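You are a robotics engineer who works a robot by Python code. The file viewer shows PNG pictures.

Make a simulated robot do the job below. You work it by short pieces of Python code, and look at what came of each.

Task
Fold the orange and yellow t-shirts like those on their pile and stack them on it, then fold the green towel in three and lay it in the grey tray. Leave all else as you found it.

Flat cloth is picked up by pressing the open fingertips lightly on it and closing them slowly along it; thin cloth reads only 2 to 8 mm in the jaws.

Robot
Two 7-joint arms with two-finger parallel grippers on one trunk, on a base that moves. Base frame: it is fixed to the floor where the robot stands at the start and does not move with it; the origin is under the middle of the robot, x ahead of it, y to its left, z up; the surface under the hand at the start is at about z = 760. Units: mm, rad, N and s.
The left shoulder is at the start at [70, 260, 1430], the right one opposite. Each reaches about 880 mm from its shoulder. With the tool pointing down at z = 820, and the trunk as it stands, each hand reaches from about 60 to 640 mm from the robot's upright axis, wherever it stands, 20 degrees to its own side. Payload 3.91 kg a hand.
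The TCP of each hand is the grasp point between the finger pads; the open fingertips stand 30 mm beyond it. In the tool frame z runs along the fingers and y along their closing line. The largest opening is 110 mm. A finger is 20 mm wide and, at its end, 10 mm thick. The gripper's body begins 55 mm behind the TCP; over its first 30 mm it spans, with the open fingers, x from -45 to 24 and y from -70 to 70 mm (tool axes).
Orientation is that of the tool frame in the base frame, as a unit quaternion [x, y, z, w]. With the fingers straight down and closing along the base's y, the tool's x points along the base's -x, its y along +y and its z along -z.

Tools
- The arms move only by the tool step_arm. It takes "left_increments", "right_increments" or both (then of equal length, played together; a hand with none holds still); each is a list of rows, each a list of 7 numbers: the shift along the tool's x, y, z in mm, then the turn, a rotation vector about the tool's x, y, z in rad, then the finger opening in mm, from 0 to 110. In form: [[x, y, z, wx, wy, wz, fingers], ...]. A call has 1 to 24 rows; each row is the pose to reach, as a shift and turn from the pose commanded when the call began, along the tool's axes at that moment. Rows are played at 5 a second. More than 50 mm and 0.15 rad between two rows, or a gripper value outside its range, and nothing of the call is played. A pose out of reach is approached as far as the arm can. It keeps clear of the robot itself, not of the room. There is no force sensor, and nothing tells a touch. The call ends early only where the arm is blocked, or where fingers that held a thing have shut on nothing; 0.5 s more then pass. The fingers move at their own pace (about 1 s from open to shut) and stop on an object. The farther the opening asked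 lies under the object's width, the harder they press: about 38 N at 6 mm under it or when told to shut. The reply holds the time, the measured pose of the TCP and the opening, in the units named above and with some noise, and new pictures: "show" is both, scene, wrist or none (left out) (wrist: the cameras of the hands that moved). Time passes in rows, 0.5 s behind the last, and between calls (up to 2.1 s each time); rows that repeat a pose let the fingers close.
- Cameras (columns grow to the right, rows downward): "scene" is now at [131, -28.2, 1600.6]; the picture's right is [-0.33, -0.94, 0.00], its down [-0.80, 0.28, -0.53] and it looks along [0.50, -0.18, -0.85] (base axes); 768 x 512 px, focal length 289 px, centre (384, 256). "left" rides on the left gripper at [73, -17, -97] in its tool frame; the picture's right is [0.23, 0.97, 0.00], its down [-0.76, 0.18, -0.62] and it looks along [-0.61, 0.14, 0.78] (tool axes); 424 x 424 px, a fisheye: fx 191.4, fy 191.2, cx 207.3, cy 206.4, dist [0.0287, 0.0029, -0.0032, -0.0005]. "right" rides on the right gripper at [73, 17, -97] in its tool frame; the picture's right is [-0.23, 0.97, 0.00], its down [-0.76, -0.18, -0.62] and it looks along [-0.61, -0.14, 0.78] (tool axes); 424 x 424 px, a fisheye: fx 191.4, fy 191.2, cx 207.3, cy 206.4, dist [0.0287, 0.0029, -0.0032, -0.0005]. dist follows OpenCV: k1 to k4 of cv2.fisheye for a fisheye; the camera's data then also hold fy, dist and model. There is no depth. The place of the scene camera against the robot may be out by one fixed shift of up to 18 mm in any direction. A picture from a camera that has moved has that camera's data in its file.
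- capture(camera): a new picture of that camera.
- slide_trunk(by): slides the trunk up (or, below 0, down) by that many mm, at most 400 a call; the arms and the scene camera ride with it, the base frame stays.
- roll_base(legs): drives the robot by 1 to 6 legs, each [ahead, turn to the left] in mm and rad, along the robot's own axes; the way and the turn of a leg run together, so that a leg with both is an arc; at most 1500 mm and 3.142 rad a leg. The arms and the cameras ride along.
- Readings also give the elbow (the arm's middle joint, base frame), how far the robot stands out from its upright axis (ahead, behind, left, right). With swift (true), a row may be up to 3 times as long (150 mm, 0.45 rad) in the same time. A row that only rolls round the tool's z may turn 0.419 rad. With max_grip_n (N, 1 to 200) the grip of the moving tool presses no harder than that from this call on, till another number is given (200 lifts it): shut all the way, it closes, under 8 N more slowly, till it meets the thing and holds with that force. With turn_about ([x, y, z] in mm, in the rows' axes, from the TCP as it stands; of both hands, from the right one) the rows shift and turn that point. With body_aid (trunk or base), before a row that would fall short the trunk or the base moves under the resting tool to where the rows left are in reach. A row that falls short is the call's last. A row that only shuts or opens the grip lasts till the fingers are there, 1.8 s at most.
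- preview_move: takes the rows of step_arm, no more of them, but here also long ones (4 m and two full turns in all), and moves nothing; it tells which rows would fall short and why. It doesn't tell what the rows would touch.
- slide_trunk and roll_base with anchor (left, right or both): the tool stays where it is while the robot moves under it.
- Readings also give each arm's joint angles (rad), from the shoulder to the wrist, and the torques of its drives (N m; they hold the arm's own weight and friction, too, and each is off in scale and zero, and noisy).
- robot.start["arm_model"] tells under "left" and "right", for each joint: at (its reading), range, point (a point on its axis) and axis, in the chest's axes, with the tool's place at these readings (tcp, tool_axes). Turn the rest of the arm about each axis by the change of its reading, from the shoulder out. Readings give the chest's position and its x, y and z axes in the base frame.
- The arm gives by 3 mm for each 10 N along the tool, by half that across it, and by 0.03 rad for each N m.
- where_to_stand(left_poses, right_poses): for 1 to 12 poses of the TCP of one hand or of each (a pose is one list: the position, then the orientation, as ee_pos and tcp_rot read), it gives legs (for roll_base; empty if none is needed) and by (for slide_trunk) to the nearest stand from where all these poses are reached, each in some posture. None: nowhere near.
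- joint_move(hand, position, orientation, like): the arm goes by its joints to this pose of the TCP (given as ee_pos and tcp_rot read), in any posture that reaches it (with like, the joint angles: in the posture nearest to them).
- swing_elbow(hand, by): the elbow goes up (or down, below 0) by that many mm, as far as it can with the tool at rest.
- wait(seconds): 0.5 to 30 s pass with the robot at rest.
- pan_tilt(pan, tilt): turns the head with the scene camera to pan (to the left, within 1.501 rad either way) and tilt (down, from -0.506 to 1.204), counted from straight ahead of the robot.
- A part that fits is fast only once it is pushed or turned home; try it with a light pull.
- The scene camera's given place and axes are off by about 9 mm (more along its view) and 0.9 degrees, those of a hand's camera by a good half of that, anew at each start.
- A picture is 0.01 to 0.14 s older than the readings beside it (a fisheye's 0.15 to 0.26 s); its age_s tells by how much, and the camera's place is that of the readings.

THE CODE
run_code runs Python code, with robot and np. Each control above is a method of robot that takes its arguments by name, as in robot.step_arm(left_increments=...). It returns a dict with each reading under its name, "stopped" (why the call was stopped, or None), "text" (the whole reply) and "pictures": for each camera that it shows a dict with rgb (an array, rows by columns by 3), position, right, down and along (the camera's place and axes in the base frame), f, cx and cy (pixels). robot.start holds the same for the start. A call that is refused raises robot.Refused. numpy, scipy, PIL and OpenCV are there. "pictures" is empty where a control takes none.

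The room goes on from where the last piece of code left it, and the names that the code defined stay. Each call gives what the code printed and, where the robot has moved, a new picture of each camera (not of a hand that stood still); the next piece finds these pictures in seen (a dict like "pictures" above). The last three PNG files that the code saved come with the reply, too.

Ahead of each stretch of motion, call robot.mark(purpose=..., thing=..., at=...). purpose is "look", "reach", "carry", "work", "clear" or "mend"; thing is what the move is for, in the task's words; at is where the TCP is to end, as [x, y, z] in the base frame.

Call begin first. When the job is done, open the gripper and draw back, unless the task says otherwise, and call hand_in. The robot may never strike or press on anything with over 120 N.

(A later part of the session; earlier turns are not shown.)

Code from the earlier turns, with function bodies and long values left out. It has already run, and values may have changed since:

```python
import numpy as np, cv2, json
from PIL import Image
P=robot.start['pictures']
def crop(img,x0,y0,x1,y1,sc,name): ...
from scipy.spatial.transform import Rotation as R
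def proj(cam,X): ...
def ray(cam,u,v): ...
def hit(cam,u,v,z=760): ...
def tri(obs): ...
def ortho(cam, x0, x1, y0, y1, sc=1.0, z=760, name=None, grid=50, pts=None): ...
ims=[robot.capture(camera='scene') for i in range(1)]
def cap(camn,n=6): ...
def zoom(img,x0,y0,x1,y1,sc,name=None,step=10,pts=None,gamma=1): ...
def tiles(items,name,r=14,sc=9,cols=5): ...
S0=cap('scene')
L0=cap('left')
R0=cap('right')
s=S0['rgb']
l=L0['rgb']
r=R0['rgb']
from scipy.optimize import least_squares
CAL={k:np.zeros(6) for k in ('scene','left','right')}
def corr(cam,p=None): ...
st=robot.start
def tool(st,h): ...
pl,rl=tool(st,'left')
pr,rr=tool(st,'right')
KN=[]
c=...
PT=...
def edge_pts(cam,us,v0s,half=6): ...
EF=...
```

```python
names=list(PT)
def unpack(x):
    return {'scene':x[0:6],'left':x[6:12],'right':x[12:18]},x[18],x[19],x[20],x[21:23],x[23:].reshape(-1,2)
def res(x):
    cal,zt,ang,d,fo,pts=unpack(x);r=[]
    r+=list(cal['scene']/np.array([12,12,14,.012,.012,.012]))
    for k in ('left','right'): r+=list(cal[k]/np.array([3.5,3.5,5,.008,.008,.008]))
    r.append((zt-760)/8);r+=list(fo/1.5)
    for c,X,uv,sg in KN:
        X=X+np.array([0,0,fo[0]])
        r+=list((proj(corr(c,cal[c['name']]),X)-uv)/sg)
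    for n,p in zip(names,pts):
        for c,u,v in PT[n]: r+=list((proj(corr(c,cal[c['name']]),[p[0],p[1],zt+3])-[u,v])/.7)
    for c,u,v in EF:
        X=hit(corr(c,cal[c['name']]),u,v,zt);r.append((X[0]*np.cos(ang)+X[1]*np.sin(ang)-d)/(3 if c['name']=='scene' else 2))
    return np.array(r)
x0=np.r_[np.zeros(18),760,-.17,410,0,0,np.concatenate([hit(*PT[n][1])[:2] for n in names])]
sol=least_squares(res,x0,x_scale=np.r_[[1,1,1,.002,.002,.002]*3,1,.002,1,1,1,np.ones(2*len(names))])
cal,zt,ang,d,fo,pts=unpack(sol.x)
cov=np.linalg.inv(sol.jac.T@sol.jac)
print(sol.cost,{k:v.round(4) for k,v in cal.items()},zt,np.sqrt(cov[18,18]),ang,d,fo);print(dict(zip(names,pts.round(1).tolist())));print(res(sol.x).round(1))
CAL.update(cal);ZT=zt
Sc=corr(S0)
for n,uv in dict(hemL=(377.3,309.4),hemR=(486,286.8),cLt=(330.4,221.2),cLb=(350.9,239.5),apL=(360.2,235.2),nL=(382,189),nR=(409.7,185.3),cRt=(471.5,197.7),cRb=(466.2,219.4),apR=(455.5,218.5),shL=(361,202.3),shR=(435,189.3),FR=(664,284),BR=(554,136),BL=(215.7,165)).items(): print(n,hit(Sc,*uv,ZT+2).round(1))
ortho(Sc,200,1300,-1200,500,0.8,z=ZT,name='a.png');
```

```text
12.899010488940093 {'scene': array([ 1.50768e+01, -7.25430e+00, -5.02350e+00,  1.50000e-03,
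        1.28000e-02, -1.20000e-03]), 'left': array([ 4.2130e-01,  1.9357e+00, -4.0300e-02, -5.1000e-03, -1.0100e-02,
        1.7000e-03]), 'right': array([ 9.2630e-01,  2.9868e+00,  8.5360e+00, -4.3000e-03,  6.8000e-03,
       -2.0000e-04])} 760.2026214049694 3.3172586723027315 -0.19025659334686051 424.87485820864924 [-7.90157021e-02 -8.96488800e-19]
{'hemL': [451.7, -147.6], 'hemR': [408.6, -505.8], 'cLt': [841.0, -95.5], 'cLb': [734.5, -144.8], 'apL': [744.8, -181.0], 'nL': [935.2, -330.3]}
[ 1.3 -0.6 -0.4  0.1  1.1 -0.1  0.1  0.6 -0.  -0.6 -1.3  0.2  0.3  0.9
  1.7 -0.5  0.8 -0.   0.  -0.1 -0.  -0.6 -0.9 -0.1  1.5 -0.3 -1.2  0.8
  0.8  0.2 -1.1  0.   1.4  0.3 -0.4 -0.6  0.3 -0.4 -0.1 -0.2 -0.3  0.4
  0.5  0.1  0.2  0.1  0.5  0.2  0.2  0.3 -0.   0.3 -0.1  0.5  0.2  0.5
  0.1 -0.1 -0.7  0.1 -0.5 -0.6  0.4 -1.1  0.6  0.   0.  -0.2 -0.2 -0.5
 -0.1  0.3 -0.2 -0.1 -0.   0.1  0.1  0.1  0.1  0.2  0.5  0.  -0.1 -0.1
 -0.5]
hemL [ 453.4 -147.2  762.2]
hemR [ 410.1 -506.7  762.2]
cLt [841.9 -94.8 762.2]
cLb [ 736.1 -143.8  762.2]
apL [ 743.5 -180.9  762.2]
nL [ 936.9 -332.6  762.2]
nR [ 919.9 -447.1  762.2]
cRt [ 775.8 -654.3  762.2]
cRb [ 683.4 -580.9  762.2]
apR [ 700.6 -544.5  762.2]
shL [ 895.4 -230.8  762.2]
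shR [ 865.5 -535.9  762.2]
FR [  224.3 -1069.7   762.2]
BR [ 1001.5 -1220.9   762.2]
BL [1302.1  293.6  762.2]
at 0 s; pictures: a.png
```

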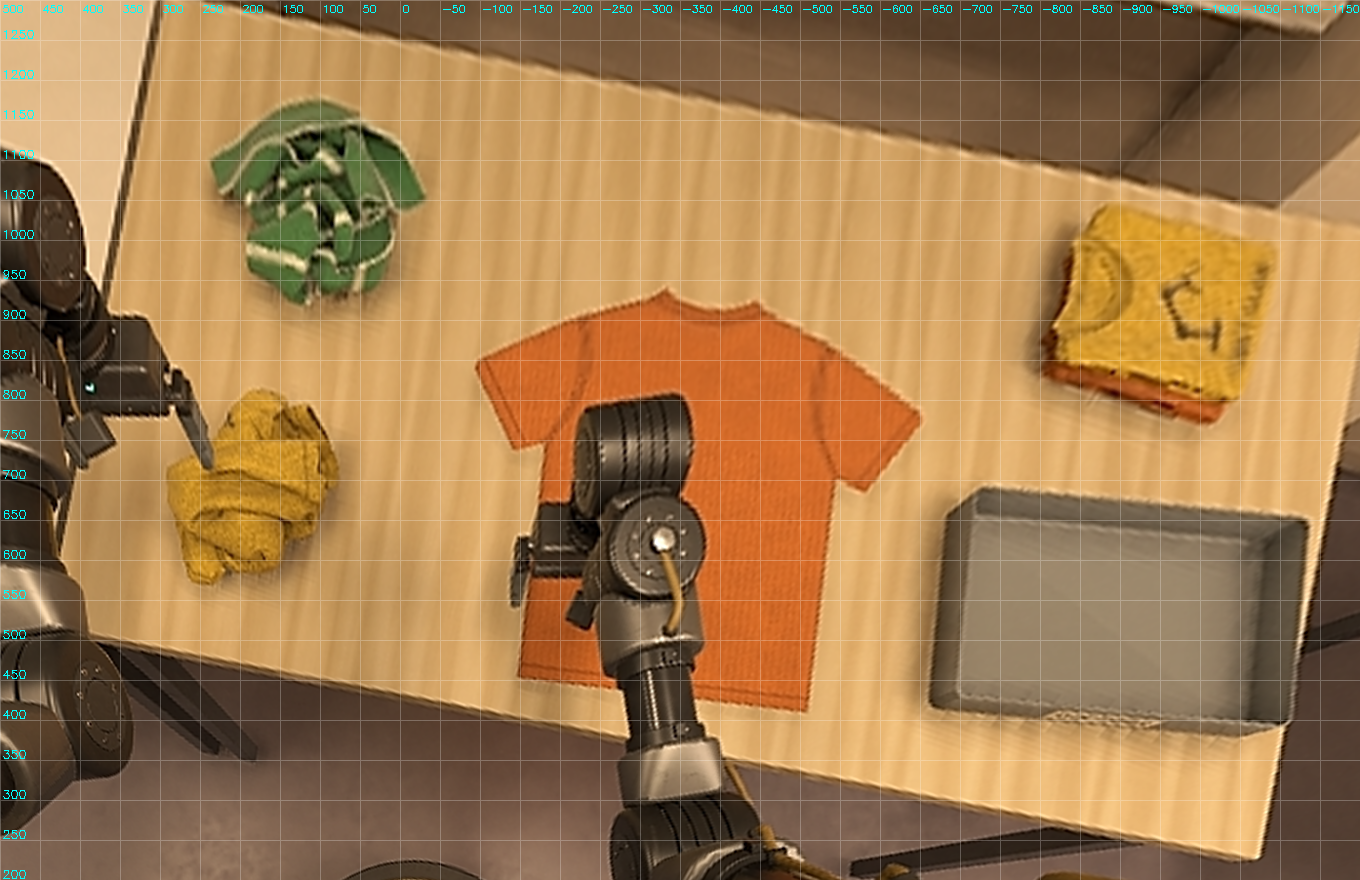

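```python
AM=robot.start['arm_model']
def rotm(a,q):
    K=np.array([[0,-a[2],a[1]],[a[2],0,-a[0]],[-a[1],a[0],0]]);return np.eye(3)+np.sin(q)*K+(1-np.cos(q))*K@K
KM={}
for h in AM:
    m=AM[h];ax=np.array(m['axis']);ax/=np.linalg.norm(ax,axis=1)[:,None]
    KM[h]=dict(at=np.array(m['at']),lo=np.array(m['range'])[:,0],hi=np.array(m['range'])[:,1],pt=np.array(m['point']),ax=ax,tcp=np.array(m['tcp']),R=R.from_matrix(np.array(m['tool_axes']).T).as_matrix())
def fk(h,q):
    m=KM[h];Rm=np.eye(3);t=np.zeros(3);P_=[];A_=[]
    for i in range(7):
        P_.append(Rm@m['pt'][i]+t);A_.append(Rm@m['ax'][i])
        Ri=rotm(m['ax'][i],q[i]-m['at'][i]);t=t+Rm@(m['pt'][i]-Ri@m['pt'][i]);Rm=Rm@Ri
    return Rm@m['tcp']+t,Rm@m['R'],np.array(P_),np.array(A_)
def ik(h,p,Rm,q0,it=60,mid=0.05):
    m=KM[h];q=np.array(q0,float);c=(m['lo']+m['hi'])/2;w=(m['hi']-m['lo'])/2
    for k in range(it):
        t,Rc,P_,A_=fk(h,q)
        e=np.r_[(p-t)/300,R.from_matrix(Rm@Rc.T).as_rotvec()]
        if np.abs(e).max()<3e-4 and k>6: break
        J=np.vstack([np.cross(A_,t-P_).T/300,A_.T]);free=np.ones(7)
        for rep in range(3):
            Jf=J*free;Ji=Jf.T@np.linalg.inv(Jf@Jf.T+1e-3*np.eye(6))
            dq=Ji@e+(np.eye(7)-Ji@Jf)@(-mid*((q-c)/w)**5*free)*(k<it-10)
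            bad=((q<=m['lo']+.031)&(dq<0))|((q>=m['hi']-.031)&(dq>0))
            if not (bad&(free>0)).any(): break
            free[bad]=0
        q=np.clip(q+dq*min(1,.3/(np.abs(dq).max()+1e-9)),m['lo']+.03,m['hi']-.03)
    t,Rc,P_,A_=fk(h,q)
    return q,np.linalg.norm(p-t),np.linalg.norm(R.from_matrix(Rm@Rc.T).as_rotvec())
RD=R.from_quat([0,1,0,0])
def ori(yaw,lean=0,ldir=0):
    # degrees; fingers lean toward horizontal direction ldir
    a=np.radians(ldir);axis=np.array([np.sin(a),-np.cos(a),0])
    return R.from_rotvec(axis*np.radians(lean))*R.from_euler('z',yaw,degrees=True)*RD
def tochest(stand,p,rot):
    x,y,hd,z=stand;Rz=R.from_euler('z',hd,degrees=True).inv()
    return Rz.apply(np.array(p)-[x,y,z]),(Rz*rot).as_matrix()
def balls(h,q):
    t,Rc,P_,A_=fk(h,q);B=[]
    for f in np.linspace(.25,1,5): B.append((*(P_[1]+(P_[3]-P_[1])*f),58))
    for f in np.linspace(.25,1,4): B.append((*(P_[3]+(P_[4]-P_[3])*f),52))
    B.append((*P_[5],62))
    for X,r_ in [((0,0,-130),42),((-10,42,-78),40),((-10,-42,-78),40),((78,-17 if h=='left' else 17,-105),26),((0,0,-25),22),((0,0,15),16)]: B.append((*(t+Rc@np.array(X)),r_))
    return np.array(B)
def clear(ql,qr):
    a=balls('left',ql);b=balls('right',qr)
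    return (np.linalg.norm(a[:,None,:3]-b[None,:,:3],axis=2)-a[:,None,3]-b[None,:,3]).min()
def bodyclear(h,q):
    a=balls(h,q)[2:];d=np.maximum(np.abs(a[:,:3]-[0,0,-400])-[135,170,500],0)
    return (np.linalg.norm(d,axis=1)-a[:,3]).min()
HQ={'left':np.array([.3,.4,0,1.5,0,-1.6,0]),'right':np.array([.3,.4,0,1.5,0,-1.6,0])}
def test(stand,LP,RP,verbose=True,q0=None):
    q=dict(q0 or HQ);out=[]
    for a,b in zip(LP,RP):
        row=[]
        for h,w in (('left',a),('right',b)):
            p,Rm=tochest(stand,w[0],w[1]);q[h],ep,er=ik(h,p,Rm,q[h]);row+=[round(ep),round(er,2),round(bodyclear(h,q[h]))]
        row.append(round(clear(q['left'],q['right'])));out.append(row)
        if verbose: print(row,q['left'].round(1),q['right'].round(1))
    return np.array(out)
print(ori(0,30,0).apply([0,0,1]))
def TP(s,t,z,rot): return (np.array([s,t,760+z])-30*rot.apply([0,0,1]),rot)
def flap(sg,lean,fw):
    N=[];F=[]
    for a in (0,60,120,180):
        ca,sa=np.cos(np.radians(a)),np.sin(np.radians(a))
        ro=ori(0,lean*a/180,90*sg);rf=R.from_euler('y',-fw,degrees=True)*ro
        N.append(TP(20,sg*(95+65*ca),65*sa+5,ro));F.append(TP(370,sg*(95+145*ca),145*sa*.8+5,rf))
    return N,F
for stand,swap in [((-270,0,0,1180),0),((-270,0,0,1130),0),((-280,0,30,1200),1),((-280,0,40,1230),1),((-280,-50,30,1200),1)]:
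    N,F=flap(1,30,10)
    print(stand,swap);test(stand,*((N,F) if swap else (F,N)))
```

```text
[ 0.5        0.        -0.8660254]
(-270, 0, 0, 1180) 0
[0, np.float64(0.0), 61, 26, np.float64(0.07), -58, -43] [ 0.6 -0.  -0.   1.4  0.  -1.8  0. ] [ 0.2 -0.4 -1.1  1.6  0.  -2.   1.1]
[21, np.float64(0.05), 70, 45, np.float64(0.11), -58, 2] [ 0.7 -0.1 -0.2  1.4 -0.2 -2.   0.5] [ 0.1 -0.3 -1.   2.   0.1 -2.   0.9]
[8, np.float64(0.01), 70, 34, np.float64(0.08), -56, 49] [ 1.  -0.3 -0.7  1.  -0.  -2.   0.6] [-0.1 -0.2 -0.8  2.2  0.2 -2.   0.7]
[36, np.float64(0.1), 53, 0, np.float64(0.0), -58, 48] [ 0.9 -0.4 -0.9  0.7  0.  -1.8  0.8] [-0.2 -0.2 -0.6  2.2  0.4 -2.   0.2]
(-270, 0, 0, 1130) 0
[0, np.float64(0.0), 68, 50, np.float64(0.16), -58, -40] [ 0.6 -0.  -0.1  1.5  0.  -1.9  0. ] [ 0.2 -0.4 -1.   1.7 -0.1 -2.   1.2]
[44, np.float64(0.11), 76, 63, np.float64(0.2), -58, -14] [ 0.8 -0.1 -0.2  1.4 -0.3 -2.   0.4] [ 0.1 -0.4 -0.9  2.  -0.1 -2.   1. ]
[30, np.float64(0.01), 78, 51, np.float64(0.18), -58, 51] [ 1.1 -0.3 -0.6  0.9 -0.  -2.   0.6] [-0.2 -0.4 -0.6  2.3 -0.2 -2.   0.7]
[33, np.float64(0.09), 62, 18, np.float64(0.06), -58, 44] [ 1.  -0.4 -0.8  0.8 -0.3 -1.9  1. ] [-0.3 -0.4 -0.5  2.3  0.1 -2.   0.3]
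(-280, 0, 30, 1200) 1
[37, np.float64(0.09), -44, 0, np.float64(0.0), 65, 77] [ 0.  -0.2 -0.6  1.9 -0.2 -2.   0.4] [ 0.8 -0.2 -0.4  0.9  0.3 -1.6  0.6]
[84, np.float64(0.19), -21, 0, np.float64(0.0), 66, 92] [ 0.1 -0.1 -0.9  2.  -0.2 -2.   0.6] [ 0.7 -0.  -0.2  1.5  0.3 -2.   0.4]
[94, np.float64(0.24), -34, 23, np.float64(0.05), 27, -13] [ 0.2 -0.2 -1.1  1.7 -0.2 -2.   0.8] [ 0.5 -0.2  0.4  1.9 -0.1 -2.   0.2]
[71, np.float64(0.17), -47, 0, np.float64(0.0), 25, -77] [ 0.3 -0.4 -1.3  1.3 -0.2 -2.   1. ] [ 0.5 -0.2  0.9  1.7  0.  -1.9 -0.4]
(-280, 0, 40, 1230) 1
[12, np.float64(0.03), -58, 0, np.float64(0.0), 69, 72] [ 0.1 -0.2 -0.8  1.8 -0.2 -2.   0.3] [ 0.6  0.  -0.3  1.2  0.3 -1.7  0.6]
[57, np.float64(0.13), -41, 0, np.float64(0.0), 72, 72] [ 0.2 -0.2 -1.   1.8 -0.2 -2.   0.5] [ 0.5  0.1 -0.1  1.7  0.3 -2.   0.4]
[62, np.float64(0.17), -52, 24, np.float64(0.04), 21, -64] [ 0.3 -0.3 -1.3  1.6 -0.2 -2.   0.7] [ 0.4 -0.2  0.7  2.  -0.2 -2.   0.1]
[39, np.float64(0.15), -52, 0, np.float64(0.0), 34, -58] [ 0.3 -0.4 -1.5  1.4 -0.2 -2.   0.9] [ 0.5 -0.2  1.2  1.8 -0.  -1.9 -0.5]
(-280, -50, 30, 1200) 1
[43, np.float64(0.08), -36, 0, np.float64(0.0), 74, 98] [ 0.  -0.1 -0.5  2.  -0.2 -2.   0.2] [ 1.  -0.3 -0.3  0.6  0.3 -1.4  0.7]
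[94, np.float64(0.17), -8, 0, np.float64(0.0), 66, 124] [ 0.1  0.  -0.8  2.  -0.2 -2.   0.4] [ 0.8 -0.1 -0.3  1.4  0.3 -1.9  0.5]
[111, np.float64(0.21), 7, 10, np.float64(0.02), 29, 39] [ 0.2 -0.  -1.1  1.9 -0.2 -2.   0.7] [ 0.5 -0.2  0.4  1.8 -0.2 -2.   0.3]
[77, np.float64(0.2), -19, 0, np.float64(0.0), 16, -71] [ 0.3 -0.2 -1.3  1.6 -0.2 -2.   0.9] [ 0.5 -0.3  0.9  1.7 -0.1 -1.9 -0.2]
at 0 s; pictures: none, as the robot has not moved
```

```python
import time
t0=time.time()
seeds=[np.array(s_,float) for s_ in ([.3,.2,0,1.5,0,-1.6,0],[.3,.8,0,1.8,.8,-1.2,0],[.3,.8,0,1.8,-.8,-1.2,0],[.6,1.3,.3,1.6,1.2,-.3,0],[.6,1.3,-.3,1.6,-1.2,-.3,0])]
for zc,zt_ in [(1430,765),(1330,765),(1250,765),(1250,880)]:
    print('chest',zc,'tip',zt_)
    for x in (750,700,650,600,500,400,300,250):
        line=''
        for y in (300,200,100,0,-100,-200,-300,-400,-500):
            p,Rm=tochest((0,0,0,zc),[x,y,zt_+30],ori(np.degrees(np.arctan2(y+260,x))*.5))
            ch='.'
            for i,s_ in enumerate(seeds):
                q,ep,er=ik('right',p,Rm,s_,it=35)
                if ep<3 and er<.02:
                    ch=str(i) if bodyclear('right',q)>-10 else 'b'
                    if ch!='b': break
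            line+=' '+ch
        print(x,line)
print(time.time()-t0)
```

```text
chest 1430 tip 765
750  . . . . . . . . .
700  . . . . . . . . .
650  . . . . . . . . .
600  . . . . . . 0 . .
500  . . . 0 0 0 0 0 0
400  . . 2 2 0 0 0 0 0
300  . . 4 2 2 0 0 0 0
250  . . 4 2 2 0 0 2 0
chest 1330 tip 765
750  . . . . . . . . .
700  . . . . . . . . .
650  . . . . 0 0 0 0 .
600  . . . 0 0 0 0 0 0
500  . . 0 2 0 0 0 0 0
400  . . 4 4 0 0 0 0 0
300  . . 4 4 1 0 0 0 0
250  . . 4 b b 0 0 0 0
chest 1250 tip 765
750  . . . . . . . . .
700  . . . . . 0 0 . .
650  . . . 0 0 0 0 0 0
600  . . . 0 0 0 0 0 0
500  . . 4 0 0 0 0 0 0
400  . . 4 4 4 4 3 4 0
300  . . b . . . 4 4 4
250  . . . . . 1 0 4 4
chest 1250 tip 880
750  . . . . . . . . .
700  . . . . 0 0 0 0 0
650  . . . 0 0 0 3 0 0
600  . . . 0 4 4 3 3 3
500  . . 4 4 4 4 3 3 3
400  . . 4 . . . 4 4 4
300  . . . . . . . 4 4
250  . . . . . . . . 4
16.254969358444214
at 0 s; pictures: none, as the robot has not moved
```

```python
for h in KM:
    KM[h]['K']=np.array([[[0,-a[2],a[1]],[a[2],0,-a[0]],[-a[1],a[0],0]] for a in KM[h]['ax']]);KM[h]['K2']=KM[h]['K']@KM[h]['K']
def fkb(h,q):
    m=KM[h];N=len(q);Rm=np.tile(np.eye(3),(N,1,1));t=np.zeros((N,3));P_=np.empty((N,7,3));A_=np.empty((N,7,3))
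    for i in range(7):
        P_[:,i]=Rm@m['pt'][i]+t;A_[:,i]=Rm@m['ax'][i];d=(q[:,i]-m['at'][i])[:,None,None]
        Rm=Rm@(np.eye(3)+np.sin(d)*m['K'][i]+(1-np.cos(d))*m['K2'][i]);t=P_[:,i]-Rm@m['pt'][i]
    return Rm@m['tcp']+t,Rm@m['R'],P_,A_
def ikb(h,p,Rm,q0,it=25,mg=.06):
    m=KM[h];q=np.array(q0,float);c=(m['lo']+m['hi'])/2;w=(m['hi']-m['lo'])/2;lo=m['lo']+mg;hi=m['hi']-mg;lo[3]=.35
    for k in range(it+1):
        t,Rc,P_,A_=fkb(h,q)
        e=np.c_[(p-t)/300,R.from_matrix(Rm@Rc.transpose(0,2,1)).as_rotvec()]
        if k==it: break
        J=np.concatenate([np.cross(A_,t[:,None]-P_)/300,A_],2).transpose(0,2,1);free=np.ones_like(q)
        for rep in range(2):
            Jf=J*free[:,None];Ji=Jf.transpose(0,2,1)@np.linalg.inv(Jf@Jf.transpose(0,2,1)+1e-3*np.eye(6))
            g=-.15*((q-c)/w)**5*free*(k<it-6)
            dq=(Ji@(e-(Jf@g[...,None])[...,0])[...,None])[...,0]+g
            free[((q<=lo+.001)&(dq<0))|((q>=hi-.001)&(dq>0))]=0
        q=np.clip(q+dq*np.minimum(1,.4/(np.abs(dq).max(1,keepdims=True)+1e-9)),lo,hi)
    B=[np.c_[P_[:,1]+(P_[:,3]-P_[:,1])*f,np.full(len(q),58)] for f in (.5,.75,1)]+[np.c_[P_[:,3]+(P_[:,4]-P_[:,3])*f,np.full(len(q),52)] for f in (.33,.66,1)]+[np.c_[P_[:,5],np.full(len(q),62)]]
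    for X,r_ in [((0,0,-130),42),((-10,42,-78),40),((-10,-42,-78),40),((78,-17 if h=='left' else 17,-105),26),((0,0,-25),22),((0,0,15),16)]: B.append(np.c_[t+Rc@np.array(X,float),np.full(len(q),r_)])
    return q,np.linalg.norm(e,axis=1)*300,np.stack(B,1)
def evalstands(ST,LP,RP):
    N=len(ST);Rz=R.from_euler('z',-ST[:,2:3],degrees=True).as_matrix();o=ST[:,[0,1,3]]
    q={h:np.tile(HQ[h],(N,1)) for h in HQ};err=np.zeros(N);cl=np.full(N,999.);bc=np.full(N,999.);jm=np.full(N,9.)
    for k in range(len(LP or RP)):
        B={}
        for h,W in (('left',LP),('right',RP)):
            if not W: continue
            w=W[k];q[h],e,B[h]=ikb(h,(Rz@(w[0]-o)[...,None])[...,0],Rz@w[1].as_matrix(),q[h],30 if k==0 else 16)
            err=np.maximum(err,e);a=B[h][:,1:]
            bc=np.minimum(bc,(np.linalg.norm(np.maximum(np.abs(a[...,:3]-[0,0,-400])-[135,170,500],0),axis=2)-a[...,3]).min(1))
            jm=np.minimum(jm,np.minimum(q[h]-KM[h]['lo']-[0,0,0,.3,0,0,0],KM[h]['hi']-q[h]).min(1))
        if len(B)==2:
            a,b=B['left'],B['right'];cl=np.minimum(cl,(np.linalg.norm(a[:,:,None,:3]-b[:,None,:,:3],axis=3)-a[:,:,None,3]-b[:,None,:,3]).min((1,2)))
    return np.c_[err,cl,bc,jm]
def grid(*a): return np.array(np.meshgrid(*a,indexing='ij'),float).reshape(len(a),-1).T
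def best(ST,E,n=6,cmin=10):
    ok=(E[:,0]<3)&(E[:,1]>cmin)&(E[:,2]>-5);print('ok',ok.sum(),'of',len(ST))
    sc=np.where(ok,E[:,3],-E[:,0]/100-np.maximum(0,cmin-E[:,1])/100-np.maximum(0,-5-E[:,2])/100)
    for i in np.argsort(-sc)[:n]: print('  ',ST[i].round(),E[i].round(2))
    return ok
def flap(sg,lean,fwN,fwF):
    N=[];F=[]
    for a in (0,90,180):
        ca,sa=np.cos(np.radians(a)),np.sin(np.radians(a))
        ro=ori(0,lean*a/180,90*sg)
        N.append(TP(25,sg*(95+70*ca),65*sa+5,R.from_euler('y',-fwN,degrees=True)*ro));F.append(TP(370,sg*(95+150*ca),150*sa*.8+5,R.from_euler('y',-fwF,degrees=True)*ro))
    return N,F
t0=time.time()
ST=grid([-280,-330],np.arange(-300,401,70),np.arange(-60,61,15),[1230,1290,1350])
for lean,fn,ff in [(25,0,10),(25,15,20)]:
    N,F=flap(1,lean,fn,ff)
    print(lean,fn,ff,'far=left');best(ST,evalstands(ST,F,N))
    print('far=right');best(ST,evalstands(ST,N,F))
print(time.time()-t0)
```

```text
25 0 10 far=left
ok 0 of 594
   [-280.  120.  -30. 1290.] [ 3.231e+01  1.823e+01 -5.800e+01  2.000e-02]
   [-280.  400.  -60. 1230.] [ 7.1750e+01  1.3773e+02 -2.1070e+01  2.0000e-02]
   [-280.  190.  -45. 1350.] [ 3.499e+01  3.878e+01 -5.800e+01  2.000e-02]
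   [-280.   50.  -15. 1290.] [ 3.303e+01  2.600e+00 -5.800e+01  2.000e-02]
   [-330.   50.  -15. 1230.] [ 4.421e+01  9.050e+00 -5.800e+01  2.000e-02]
   [-330.  260.  -45. 1230.] [ 5.337e+01  7.959e+01 -5.091e+01  2.000e-02]
far=right
ok 0 of 594
   [-280. -230.   60. 1230.] [ 3.011e+01 -8.930e+00 -3.510e+00  2.000e-02]
   [-280.  -20.   15. 1290.] [ 7.252e+01  7.936e+01 -3.090e+00  2.000e-02]
   [-330. -230.   60. 1230.] [ 4.097e+01 -2.351e+01  1.047e+01  2.000e-02]
   [-280. -300.   60. 1230.] [7.530e+01 4.934e+01 1.811e+01 2.000e-02]
   [-280. -230.   45. 1230.] [8.551e+01 4.533e+01 4.490e+00 2.000e-02]
   [-330. -160.   60. 1230.] [ 50.84 -25.65  -1.56   0.06]
25 15 20 far=left
ok 0 of 594
   [-280.  260.  -60. 1350.] [ 1.376e+01  7.808e+01 -4.854e+01  2.000e-02]
   [-280.  120.  -30. 1290.] [ 6.970e+00  2.428e+01 -5.800e+01  2.000e-02]
   [-280.  190.  -45. 1350.] [ 2.418e+01  6.085e+01 -5.800e+01  2.000e-02]
   [-330.  260.  -60. 1350.] [ 3.835e+01  6.331e+01 -4.426e+01  2.000e-02]
   [-280.   50.  -15. 1290.] [ 1.77e+01  4.90e-01 -5.80e+01  2.00e-02]
   [-280.  190.  -60. 1350.] [  1.7  -16.23 -58.     0.06]
far=right
ok 0 of 594
   [-280. -230.   60. 1230.] [  0.    -0.51 -23.62   0.08]
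   [-280.  -90.   45. 1350.] [  4.21 -17.08 -14.1    0.02]
   [-330. -160.   60. 1350.] [ 3.7870e+01  1.0321e+02 -9.2000e+00  2.0000e-02]
   [-280.  -90.   60. 1350.] [ 13.85  23.2  -36.86   0.06]
   [-280. -230.   60. 1290.] [ 2.837e+01  6.730e+01 -2.244e+01  2.000e-02]
   [-280.  -20.   15. 1290.] [ 5.1390e+01  1.4097e+02 -5.8000e-01  2.0000e-02]
2.623985528945923
at 0 s; pictures: none, as the robot has not moved
```

```python
np.set_printoptions(suppress=True,linewidth=170)
STATE=dict(robot.start)
CMD={h:tool(STATE,h) for h in ('left','right')};GR={'left':110,'right':110}
def rowsof(h,poses,base=None):
    p0,r0=base or CMD[h];out=[]
    for w in poses:
        g=w[2] if len(w)>2 else GR[h]
        out.append([float(a) for a in np.r_[r0.inv().apply(w[0]-p0),(r0.inv()*w[1]).as_rotvec(),g]])
    return out
def chest():
    A=np.array(STATE['chest axes']);p=np.array(STATE['chest position'])
    return np.array([p[0],p[1],np.degrees(np.arctan2(A[0][1],A[0][0])),p[2]])
def virt(stand,W):
    c=chest();Rz=R.from_euler('z',c[2],degrees=True);out=[]
    for w in W:
        p,Rm=tochest(stand,w[0],w[1]);out.append((Rz.apply(p)+c[[0,1,3]],Rz*R.from_matrix(Rm)))
    return out
def pv(LP=None,RP=None,stand=None):
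    k={}
    for h,W in (('left',LP),('right',RP)):
        if W: k[h+'_increments']=rowsof(h,virt(stand,W) if stand is not None else W)
    try: return robot.preview_move(**k)
    except robot.Refused as e: return {'text':'REFUSED '+str(e)}
N,F=flap(1,25,15,20)
r_=pv(F,N,(-280,120,-30,1290));print(r_)
for sd in [(-280,50,-15,1290),(-280,260,-60,1350),(-270,0,0,1290)]: print(sd,pv(F,N,sd)['text'])
for sd in [(-280,-230,60,1230),(-280,-90,45,1350),(-280,-20,15,1290)]: print(sd,pv(N,F,sd)['text'])
```

```text
{'stopped': None, 'text': "right hand would fall short: row 1, 2, 3 (row 1: the arm would meet the robot's body; short by 71.0 mm and 0.087 rad; another posture of the arm reaches the last pose; with body_aid the robot looks for a place from which the rows are in reach)", 'right hand would fall short': "row 1, 2, 3 (row 1: the arm would meet the robot's body; short by 71.0 mm and 0.087 rad; another posture of the arm reaches the last pose; with body_aid the robot looks for a place from which the rows are in reach)", 'pictures': {}}
(-280, 50, -15, 1290) left hand would fall short: row 3 (row 3: the arm is stretched; short by 19.0 mm and 0.017 rad; the last pose is in reach with the trunk moved by -50.0 mm; with body_aid the robot looks for a place from which the rows are in reach)
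right hand would fall short: row 1, 2, 3 (row 1: the arm would meet the robot's body; short by 87.0 mm and 0.07 rad; another posture of the arm reaches the last pose; with body_aid the robot looks for a place from which the rows are in reach)
(-280, 260, -60, 1350) left hand would fall short: row 3 (row 3: the arm is stretched; short by 8.0 mm and 0.0 rad; the last pose is in reach with the trunk moved by -150.0 mm; with body_aid the robot looks for a place from which the rows are in reach)
right hand would fall short: row 1, 2, 3 (row 1: the arm would meet the robot's body; short by 101.0 mm and 0.227 rad; another posture of the arm reaches the last pose; with body_aid the robot looks for a place from which the rows are in reach)
(-270, 0, 0, 1290) left hand would fall short: row 3 (row 3: the arm would meet the robot's body; short by 65.0 mm and 0.07 rad; no clear posture reaches the last pose from here; with body_aid the robot looks for a place from which the rows are in reach)
right hand would fall short: row 1, 2, 3 (row 1: the arm would meet the robot's body; short by 72.0 mm and 0.052 rad; another posture of the arm reaches the last pose; with body_aid the robot looks for a place from which the rows are in reach)
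(-280, -230, 60, 1230) left hand would fall short: row 1, 2, 3 (row 1: the arm would meet the robot's body; short by 225.0 mm and 0.785 rad; no clear posture reaches the last pose from here; it does with the base -200.0 mm ahead and 0.0 to the left and the trunk moved by -300.0; it does with the tool turned by [-0.052, -0.262, -0.035] rad about the base axes; with body_aid the robot looks for a place from which the rows are in reach)
(-280, -90, 45, 1350) left hand would fall short: row 3 (row 3: the arm would meet the robot's body; short by 48.0 mm and 0.105 rad; no clear posture reaches the last pose from here; it does with the tool turned by [-0.227, 0.0, -0.122] rad about the base axes; with body_aid the robot looks for a place from which the rows are in reach)
(-280, -20, 15, 1290) left hand would fall short: row 2, 3 (row 2: joint 6 at its end (1 is at the shoulder); short by 15.0 mm and 0.035 rad; no clear posture reaches the last pose from here; it does with the base -100.0 mm ahead and 0.0 to the left; it does with the tool turned by [-0.244, 0.07, -0.07] rad about the base axes; with body_aid the robot looks for a place from which the rows are in reach)
right hand would fall short: row 1, 2 (row 1: the arm is stretched; short by 74.0 mm and 0.105 rad; another posture of the arm reaches the last pose; with body_aid the robot looks for a place from which the rows are in reach)
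at 0 s; pictures: scene
```

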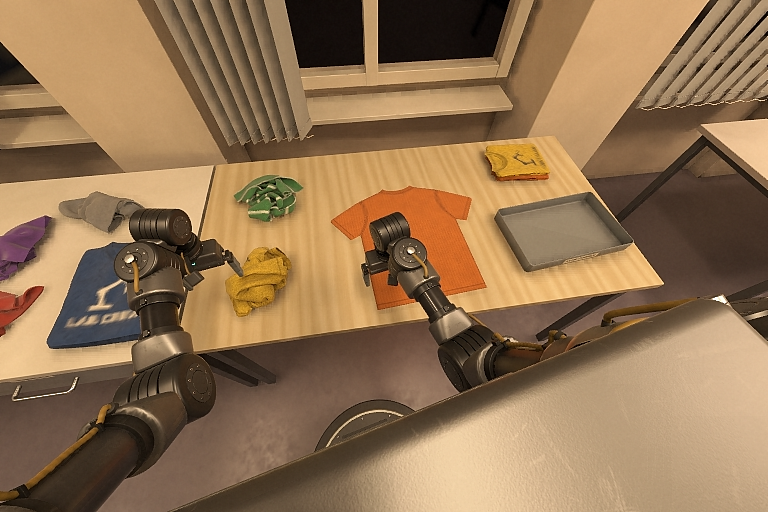

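```python
def code(t):
    if 'fall short' not in t: return 'o'
    if 'body' in t.split('(')[1].split(';')[0]: return 'b'
    if 'stretched' in t: return '-'
    if 'joint' in t: return t.split('joint ')[1][0]
    return '?'
t0=time.time()
print(pv(None,[TP(500,-200,0,ori(0))],(0,0,0,1350)));print(time.time()-t0)
for zc,lean in [(1380,0),(1300,0),(1300,20)]:
    print('chest',zc,'lean',lean,' y=150..-450')
    for x in (750,700,650,600,500,400,350,300,250):
        print(x,' '.join(code(pv(None,[TP(x,y,0,ori(0,lean,0))],(0,0,0,zc))['text']) for y in (150,100,50,0,-50,-100,-150,-250,-350,-450)))
    print(time.time()-t0)
    if time.time()-t0>100: break
```

```text
{'stopped': None, 'text': 'every row is in reach', 'every row is in reach': '', 'pictures': {}}
0.04642176628112793
chest 1380 lean 0  y=150..-450
750 - - - - - - - - - -
700 - - - - - - - - - -
650 - - - - - - - - - -
600 b b b - - o o o o o
500 b b b o o o o o o o
400 b b b o o o o o o o
350 b b b o o o o o o o
300 b b o o o o o o o o
250 b b o o o o o o o o
8.362900495529175
chest 1300 lean 0  y=150..-450
750 - - - - - - - - - -
700 b - - - - - - - - -
650 b - - - - o o o o o
600 b b b o o o o o o o
500 b b b b o o o o o o
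400 b b b o o o o b b b
350 b b o o o o o b b b
300 b b o o o o o b b b
250 b b o o o o o b b b
16.810654163360596
chest 1300 lean 20  y=150..-450
750 - - - - - - - o - -
700 b b - - o o o o o o
650 b b o o o o o o o o
600 b b o o o o o o o o
500 b o o o o o o o o o
400 b o o o o o o o b o
350 b o o o o o o o b b
300 b o o o o o o o b b
250 b o o o o o o o b b
23.54541563987732
at 0 s; pictures: scene
```

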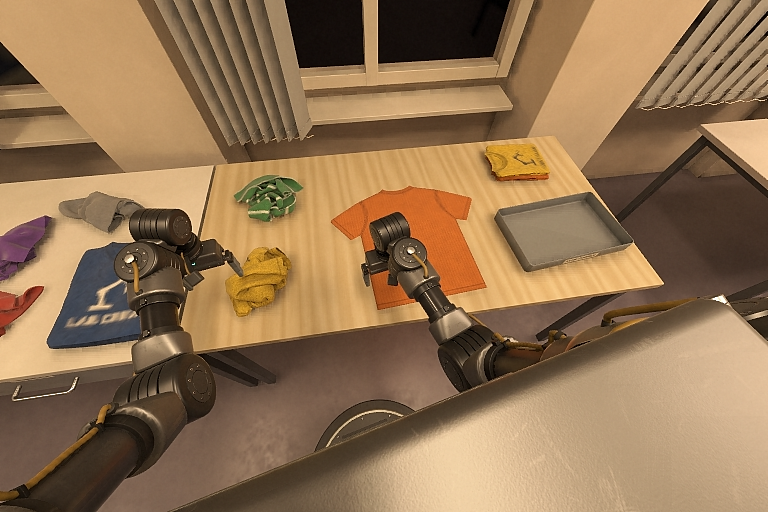

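```python
import re
def short(t):
    if 'REFUSED' in t: return 999
    return max([float(a)+300*float(b) for a,b in re.findall(r'short by ([\d.]+) mm and ([\d.]+) rad',t)]+[0])
def flapA(sg,ln=10,lf=20):
    # near: hem corner; far: cuff
    N=[TP(35,sg*165,40,ori(0,ln,0)),TP(35,sg*165,0,ori(0,ln,0)),TP(35,sg*95,65,ori(0,ln,0)),TP(35,sg*20,12,ori(0,ln,0))]
    F=[TP(345,sg*240,40,ori(sg*30,lf,sg*30)),TP(345,sg*240,0,ori(sg*30,lf,sg*30)),TP(345,sg*95,125,ori(0,lf+10,sg*30)),TP(345,-sg*55,12,ori(-sg*20,lf+10,sg*45))]
    return N,F
N,F=flapA(1)
t0=time.time();out=[]
for sd in grid([-275],[-100,-50,0,50,100],[0,10,20,30],[1250,1300,1350]):
    a=short(pv(N,None,sd)['text']);b=short(pv(None,F,sd)['text'])
    c_=short(pv(N,F,sd)['text']) if a+b<30 else -1
    out.append((a+b,a,b,c_,*sd))
out.sort();print(np.array(out[:14]).round());print(time.time()-t0)
```

```text
[[   0.    0.    0.    0. -275.  -50.   30. 1350.]
 [  12.   12.    0.   12. -275.  100.   10. 1300.]
 [  12.   12.    0.   12. -275.  100.   20. 1350.]
 [  14.    0.   14.   14. -275.   50.   10. 1350.]
 [  15.   15.    0.   15. -275.   50.   30. 1350.]
 [  20.    0.   20.   20. -275.    0.   20. 1350.]
 [  21.    0.   21.   21. -275. -100.   30. 1350.]
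 [  32.    0.   32.   -1. -275.  100.    0. 1300.]
 [  32.   32.    0.   -1. -275.   50.   20. 1350.]
 [  34.   34.    0.   -1. -275.    0.   30. 1350.]
 [  35.   35.    0.   -1. -275.  100.   10. 1350.]
 [  44.    0.   44.   -1. -275.  -50.   20. 1350.]
 [  64.   64.    0.   -1. -275.  100.   30. 1350.]
 [  76.    0.   76.   -1. -275.  100.    0. 1350.]]
18.00819706916809
at 0 s; pictures: scene
```

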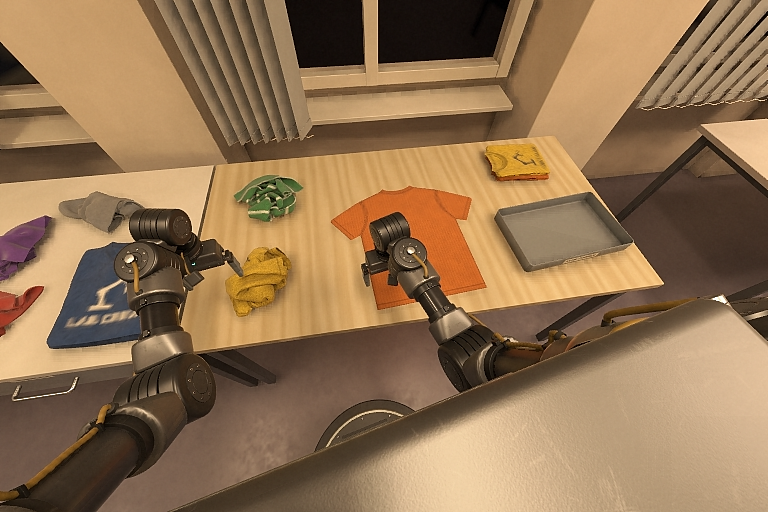

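```python
for ztip in (740,850):
    print('tip z',ztip,' y=0..-300')
    for x in (260,220,190,160,130,100,60,0):
        print(x,' '.join(code(pv(None,[TP(400,y,ztip-760,ori(180-20)),TP(x,y,ztip-760,ori(180-20))])['text']) for y in (0,-50,-100,-150,-200,-250,-300)))
out=[]
for sd in grid([-280,-300],[-30,0,30],[20,25,30],[1300,1325,1350]):
    out.append((short(pv(N,F,sd)['text']),*sd))
out.sort();print(np.array(out[:20]).round())
```

```text
tip z 740  y=0..-300
260 o o o o o o o
220 o o o o o o o
190 o o o o o o o
160 o o o o o o o
130 o o o o o o o
100 o o o o o o o
60 o o o o o o o
0 o o o o o o o
tip z 850  y=0..-300
260 b o o o o o b
220 b o o o o o b
190 b o o o o o b
160 b o o o o o b
130 b o o o o o b
100 b o o o o o b
60 b o o o o o b
0 b o o o o o b
[[   0. -280.  -30.   30. 1350.]
 [   4. -280.   30.   30. 1350.]
 [  10. -300.    0.   30. 1350.]
 [  11. -280.    0.   25. 1350.]
 [  11. -300.    0.   20. 1350.]
 [  12. -300.   30.   25. 1325.]
 [  13. -280.  -30.   25. 1350.]
 [  13. -280.   30.   20. 1325.]
 [  18. -300.    0.   20. 1325.]
 [  18. -300.  -30.   20. 1325.]
 [  19. -280.   30.   20. 1350.]
 [  22. -280.  -30.   20. 1350.]
 [  27. -300.   30.   30. 1350.]
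 [  28. -280.    0.   20. 1350.]
 [  30. -300.   30.   20. 1350.]
 [  32. -300.    0.   25. 1350.]
 [  35. -300.  -30.   30. 1350.]
 [  36. -300.  -30.   25. 1350.]
 [  40. -300.   30.   30. 1325.]
 [  43. -280.   30.   25. 1350.]]
at 0 s; pictures: scene
```

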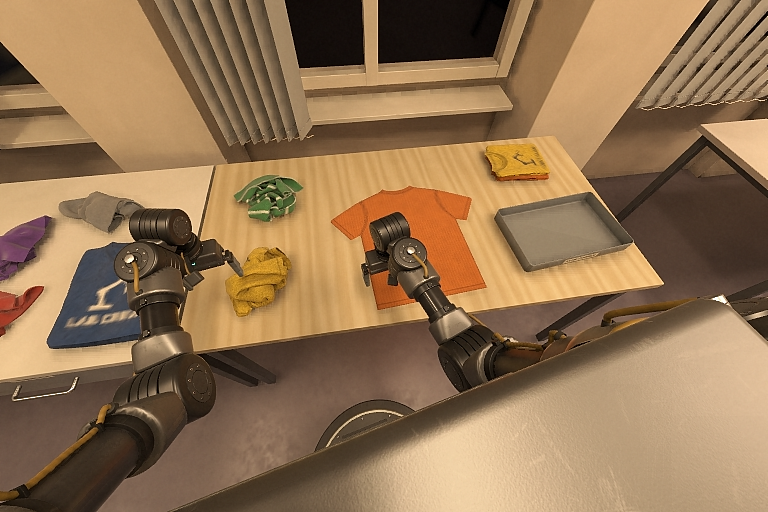

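```python
for ztip in (700,760,800):
    print('tip z',ztip,' y=0..-300')
    for x in (40,0,-40,-80,-120,-160,-200):
        print(x,' '.join(code(pv(None,[TP(200,y,ztip-760,ori(90)),TP(x,y,ztip-760,ori(90))])['text']) for y in (0,-50,-100,-150,-200,-250,-300)))
print(pv(None,[TP(200,0,-60,ori(90)),TP(-100,0,-60,ori(90))])['text'])
print(pv(None,[TP(200,0,-60,ori(0)),TP(-100,0,-60,ori(0))])['text'])
```

```text
tip z 700  y=0..-300
40 o o o o o o o
0 b b b o o o o
-40 b b b o o o o
-80 b b b b o o o
-120 b b b b o o o
-160 b b b b o o o
-200 b b b b o o o
tip z 760  y=0..-300
40 o o o o o o o
0 b b b o o o o
-40 b b b o o o o
-80 b b b b o o o
-120 b b b b o o o
-160 b b b b o o o
-200 b b b b o o o
tip z 800  y=0..-300
40 o o o o o o o
0 b b b o o o o
-40 b b b o o o o
-80 b b b b o o o
-120 b b b b o o o
-160 b b b b o o o
-200 b b b b o o o
right hand would fall short: row 2 (row 2: the arm would meet the robot's body; short by 114.0 mm and 0.0 rad; no clear posture reaches the last pose from here; it does with the base -200.0 mm ahead and 0.0 to the left; with body_aid the robot looks for a place from which the rows are in reach)
right hand would fall short: row 2 (row 2: the arm would meet the robot's body; short by 145.0 mm and 0.0 rad; no clear posture reaches the last pose from here; it does with the base -200.0 mm ahead and 0.0 to the left; with body_aid the robot looks for a place from which the rows are in reach)
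at 0 s; pictures: scene
```

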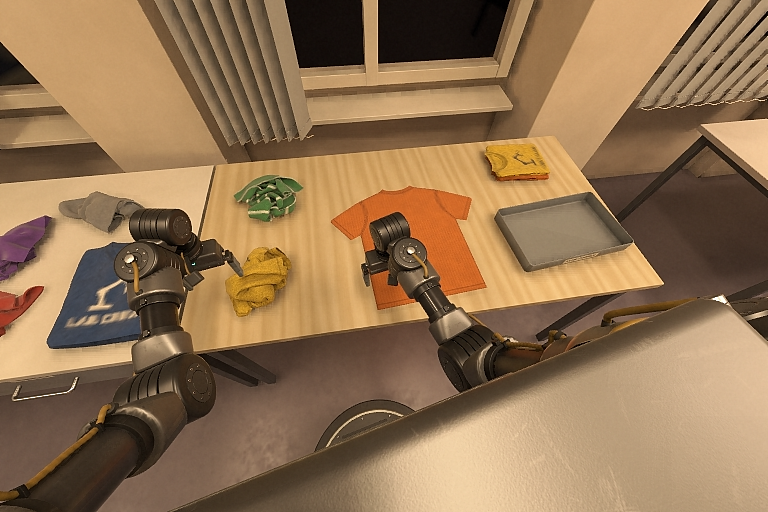

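```python
def flapB(sg,lean=20):
    N=[TP(30,sg*165,40,ori(0)),TP(30,sg*165,0,ori(0)),TP(30,sg*95,65,ori(0,lean*.3,sg*90)),TP(30,sg*20,12,ori(0,lean*.5,sg*90)),TP(30,sg*0,50,ori(0,lean*.5,sg*90))]
    F=[TP(365,sg*245,40,ori(sg*25,5,sg*25)),TP(365,sg*245,0,ori(sg*25,5,sg*25)),TP(365,sg*95,125,ori(0,15,sg*45)),TP(365,-sg*60,12,ori(-sg*20,lean,sg*70)),TP(365,-sg*80,50,ori(-sg*20,lean,sg*70))]
    return N,F
N,F=flapB(1)
t0=time.time()
for sw in (0,1):
    out=[]
    G=grid([-230,-190,-150],[-150,-75,0,75],[0,15,30,45],[1350,1400]) if sw==0 else grid([-230,-190,-150],[50,125,200,275],[0,-15,-30,-45],[1350,1400])
    for sd in G:
        out.append((short((pv(N,F,sd) if sw==0 else pv(F,N,sd))['text']),*sd))
    out.sort();print(np.array(out[:12]).round());print(time.time()-t0)
```

```text
[[  20. -230.  -75.   45. 1400.]
 [  42. -190. -150.   45. 1400.]
 [  56. -190.   75.   15. 1400.]
 [  65. -230.   75.   30. 1400.]
 [  67. -230. -150.   45. 1400.]
 [  70. -230.  -75.   30. 1400.]
 [  78. -190.    0.   15. 1400.]
 [  78. -230.    0.   30. 1400.]
 [  85. -230.   75.   15. 1400.]
 [ 103. -230.    0.   15. 1400.]
 [ 141. -230. -150.   30. 1400.]
 [ 151. -150.   75.    0. 1400.]]
54.94074249267578
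[[   0. -150.  200.  -45. 1400.]
 [   3. -150.  125.  -30. 1400.]
 [  13. -150.  125.    0. 1400.]
 [  22. -190.  125.    0. 1350.]
 [  22. -190.  275.  -15. 1400.]
 [  24. -190.  275.  -15. 1350.]
 [  24. -230.  200.    0. 1400.]
 [  24. -150.  200.  -30. 1350.]
 [  39. -230.  275.    0. 1350.]
 [  41. -230.  275.  -15. 1400.]
 [  41. -150.  125.  -30. 1350.]
 [  41. -150.  125.    0. 1350.]]
86.7940924167633
at 0 s; pictures: scene
```

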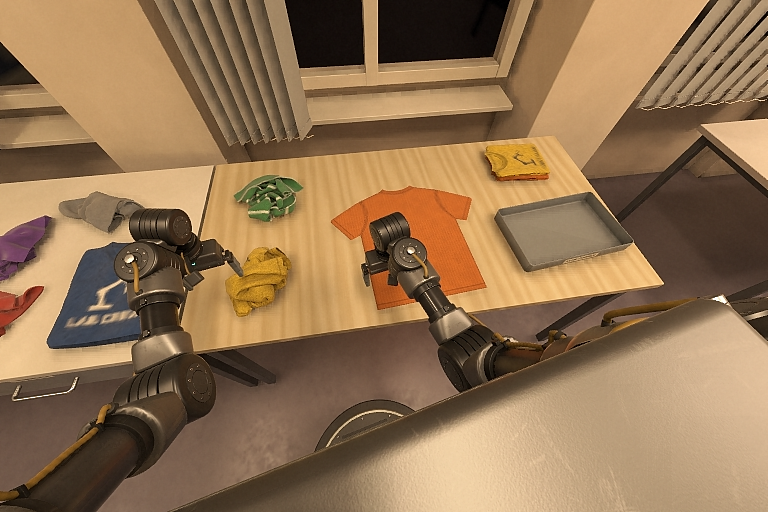

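```python
def brief(t): return ' | '.join(x.split(';')[0].replace('hand would fall short: ','')+';'+x.split(';')[1] if ';' in x else x for x in t.split('\n'))
for sd in [(-230,-75,45,1400),(-230,-40,35,1380),(-230,0,25,1380),(-250,0,30,1370),(-210,0,25,1400),(-230,0,35,1400),(-230,0,30,1400),(-250,-50,40,1390)]: print(sd,brief(pv(N,F,sd)['text']))
def flapC(sg):
    N=[TP(30,sg*165,40,ori(0,8,0)),TP(30,sg*165,0,ori(0,8,0)),TP(30,sg*95,60,ori(0,12,-sg*20)),TP(30,sg*20,12,ori(0,12,-sg*20)),TP(30,sg*5,40,ori(0,12,-sg*20))]
    F=[TP(360,sg*245,40,ori(sg*30,15,sg*30)),TP(360,sg*245,0,ori(sg*30,15,sg*30)),TP(360,sg*95,125,ori(0,25,sg*45)),TP(360,-sg*60,12,ori(-sg*20,30,sg*60)),TP(360,-sg*80,50,ori(-sg*20,30,sg*60))]
    return N,F
N,F=flapC(1)
for z in (1360,1390):
  for s0 in (-260,-230,-200):
    print(z,s0,[[round(short(pv(N,F,(s0,t,h,z))['text'])) for h in (15,25,35)] for t in (-40,0,40)])
```

```text
(-230, -75, 45, 1400) left row 3, 4, 5 (row 3: the arm would meet the robot's body; short by 8.0 mm and 0.0 rad | right row 2 (row 2: the arm is stretched; short by 20.0 mm and 0.0 rad
(-230, -40, 35, 1380) left row 1, 2, 3, 4, 5 (row 1: the arm would meet the robot's body; short by 251.0 mm and 0.436 rad | right row 2 (row 2: the arm is stretched; short by 28.0 mm and 0.0 rad
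(-230, 0, 25, 1380) left row 1, 2, 3, 4, 5 (row 1: the arm would meet the robot's body; short by 255.0 mm and 0.314 rad | right row 1, 2 (row 1: the arm is stretched; short by 11.0 mm and 0.0 rad
(-250, 0, 30, 1370) left row 1, 2, 3, 4, 5 (row 1: the arm would meet the robot's body; short by 258.0 mm and 0.367 rad | right row 2 (row 2: the arm is stretched; short by 30.0 mm and 0.0 rad
(-210, 0, 25, 1400) left row 4, 5 (row 4: the arm would meet the robot's body; short by 18.0 mm and 0.017 rad | right row 1, 2 (row 1: the arm is stretched; short by 11.0 mm and 0.0 rad
(-230, 0, 35, 1400) left row 4, 5 (row 4: the arm would meet the robot's body; short by 92.0 mm and 0.07 rad | right row 2 (row 2: the arm is stretched; short by 6.0 mm and 0.0 rad
(-230, 0, 30, 1400) left row 4, 5 (row 4: the arm would meet the robot's body; short by 62.0 mm and 0.052 rad | right row 2 (row 2: the arm is stretched; short by 39.0 mm and 0.0 rad
(-250, -50, 40, 1390) left row 3, 4, 5 (row 3: the arm would meet the robot's body; short by 24.0 mm and 0.017 rad | right row 2 (row 2: the arm is stretched; short by 34.0 mm and 0.0 rad
1360 -260 [[113, 21, 18], [74, 11, 0], [14, 0, 74]]
1360 -230 [[298, 338, 391], [42, 350, 433], [20, 0, 475]]
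1360 -200 [[334, 368, 424], [349, 417, 472], [352, 423, 498]]
1390 -260 [[140, 46, 16], [93, 41, 40], [42, 21, 0]]
1390 -230 [[112, 44, 0], [69, 11, 0], [16, 56, 0]]
1390 -200 [[101, 40, 4], [52, 5, 56], [28, 0, 0]]
at 0 s; pictures: scene
```

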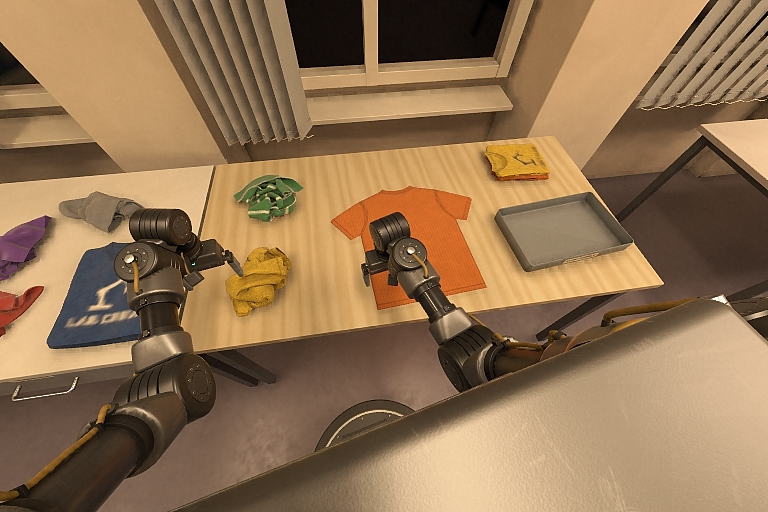

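```python
LOG=[]
def upd(r,sync=()):
    global STATE
    STATE={**STATE,**{k:v for k,v in r.items() if k!='pictures'}}
    for h in sync: CMD[h]=tool(STATE,h)
    if r.get('stopped'): print('STOPPED:',r['stopped'])
    return r
def wrap(a): return (a+180)%360-180
def drive(x,y,hd,back=False,**kw):
    c=chest();dx,dy=x-c[0],y-c[1];D=np.hypot(dx,dy);legs=[]
    if D>8:
        a=np.degrees(np.arctan2(dy,dx))+(180 if back else 0)
        legs=[[0,np.radians(wrap(a-c[2]))],[-D if back else D,0],[0,np.radians(wrap(hd-a))]]
    else: legs=[[0,np.radians(wrap(hd-c[2]))]]
    legs=[[float(a),float(b)] for a,b in legs if abs(a)>1 or abs(b)>.01]
    r=upd(robot.roll_base(legs=legs,**kw),('left','right'));print(legs,'->',chest().round(1));return r
def trunk(z,**kw):
    r=upd(robot.slide_trunk(by=float(z-chest()[3]),**kw),('left','right'));print(chest().round(1));return r
class Fr:
    def __init__(s,o,a): s.o=np.array(o,float);s.a=a;s.R=R.from_euler('z',a,degrees=True)
    def p(s,a,b,z=0): return s.R.apply([a,b,0])+[s.o[0],s.o[1],z]
    def w(s,W): return [(s.p(*w[0]),s.R*w[1],*w[2:]) for w in W]
    def inv(s,p): return s.R.inv().apply(np.array([p[0]-s.o[0],p[1]-s.o[1],p[2] if len(p)>2 else 0]))
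OF=Fr((431.5,-327),-7.05)
TF=Fr((0,0),-10.9)
p=OF.p(-230,0)
robot.mark(purpose='reach',thing='orange t-shirt',at=[float(a) for a in OF.p(360,-245,790)])
r_=drive(p[0],p[1],OF.a-33);print(r_['text'])
upd(robot.pan_tilt(pan=0.0,tilt=1.05));
```

```text
[[0.0, -0.97390636985477], [361.2323712112798, 0.0], [0.0, 0.2749020044310408]] -> [ 199.3 -291.9  -39.9 1429.9]
clock: 6.2
left_ee_pos: [804.5, -488.1, 976.5]
left_tcp_rot: [0.34, 0.94, -0.001, 0.001]
left_finger_gap: 110.0
left_joint angles: [0.529, -0.058, 0.124, 1.297, -0.429, -1.838, 0.339]
left_joint torques: [19.12, 0.43, -0.59, 8.29, -0.17, 0.04, 0.03]
left_elbow: [575.0, -291.0, 1119.0]
right_ee_pos: [454.6, -755.0, 899.9]
right_tcp_rot: [0.342, 0.94, 0.0, -0.001]
right_finger_gap: 110.0
right_joint angles: [0.232, -0.037, -0.159, 1.501, 0.007, -1.738, 0.159]
right_joint torques: [14.03, -1.52, -0.06, 7.2, 0.08, 0.27, 0.04]
right_elbow: [187.0, -597.0, 1069.0]
trunk travel left (down, up): [-940.0, 0.0]
robot x, y, heading: [199.2, -293.0, -0.697]
stands out: [640.0, 280.0, 320.0, 320.0]
chest position: [199.3, -291.9, 1429.9]
chest axes: [[0.7668, -0.6419, -0.0001], [0.6419, 0.7668, -0.0005], [0.0004, 0.0003, 1.0]]
head pan, tilt: [-0.335, 1.007]
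at 7 s; pictures: scene, right, left
```

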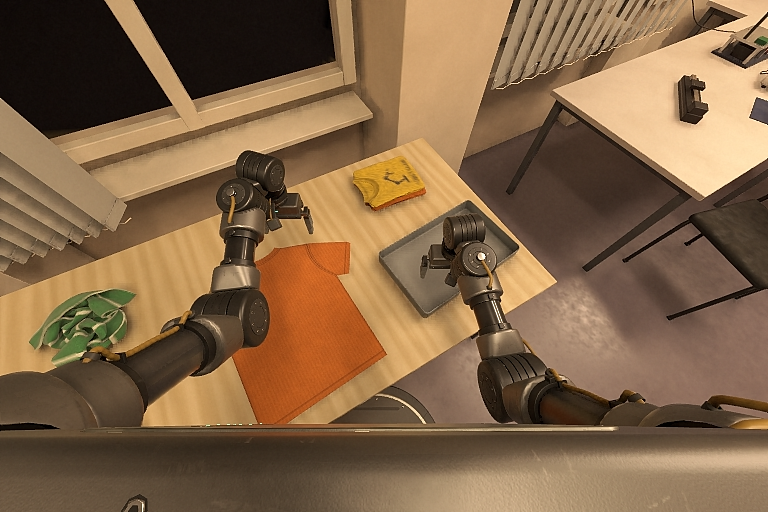

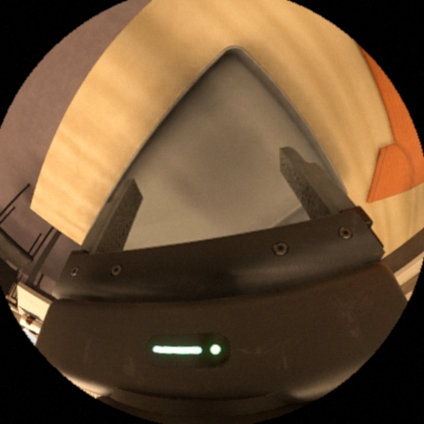

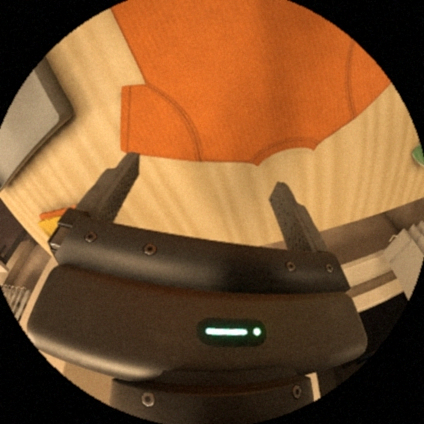

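```python
S1=cap('scene');L1=cap('left');R1=cap('right')
KP={'hemL':(453,-147),'hemR':(410,-506.5),'cRt':(775.8,-654.3),'cRb':(683.4,-580.9),'apR':(700.6,-544.5),'nL':(936,-331.5),'nR':(919.9,-447.1),'FR':(224.3,-1069.7),'BR':(1001.5,-1220.9)}
it=[]
for c,ns in ((S1,['hemL','hemR','cRt','cRb','apR','FR','BR']),(L1,['cRb','apR','nL','nR']),(R1,['hemR','cRt','cRb','FR'])):
    for n in ns:
        u,v=proj(corr(c),[*KP[n],763]);it.append((c['rgb'],u,v));print(c['name'],n,round(u,1),round(v,1))
tiles(it,'a.png')
zoom(S1['rgb'],340,140,440,220,11,'b.png');
```

```text
scene hemL 261.9 438.8
scene hemR 384.9 354.6
scene cRt 348.8 241.8
scene cRb 347.8 272.4
scene apR 335.5 275.3
scene FR 556.2 283.0
scene BR 421.6 138.5
left cRb 123.0 86.7
left apR 146.5 82.6
left nL 315.2 152.5
left nR 257.6 167.1
right hemR -10000.0 -31.3
right cRt 367.8 204.5
right cRb 382.0 149.6
right FR 28.4 204.7
at 7 s; pictures: a.png, b.png
```

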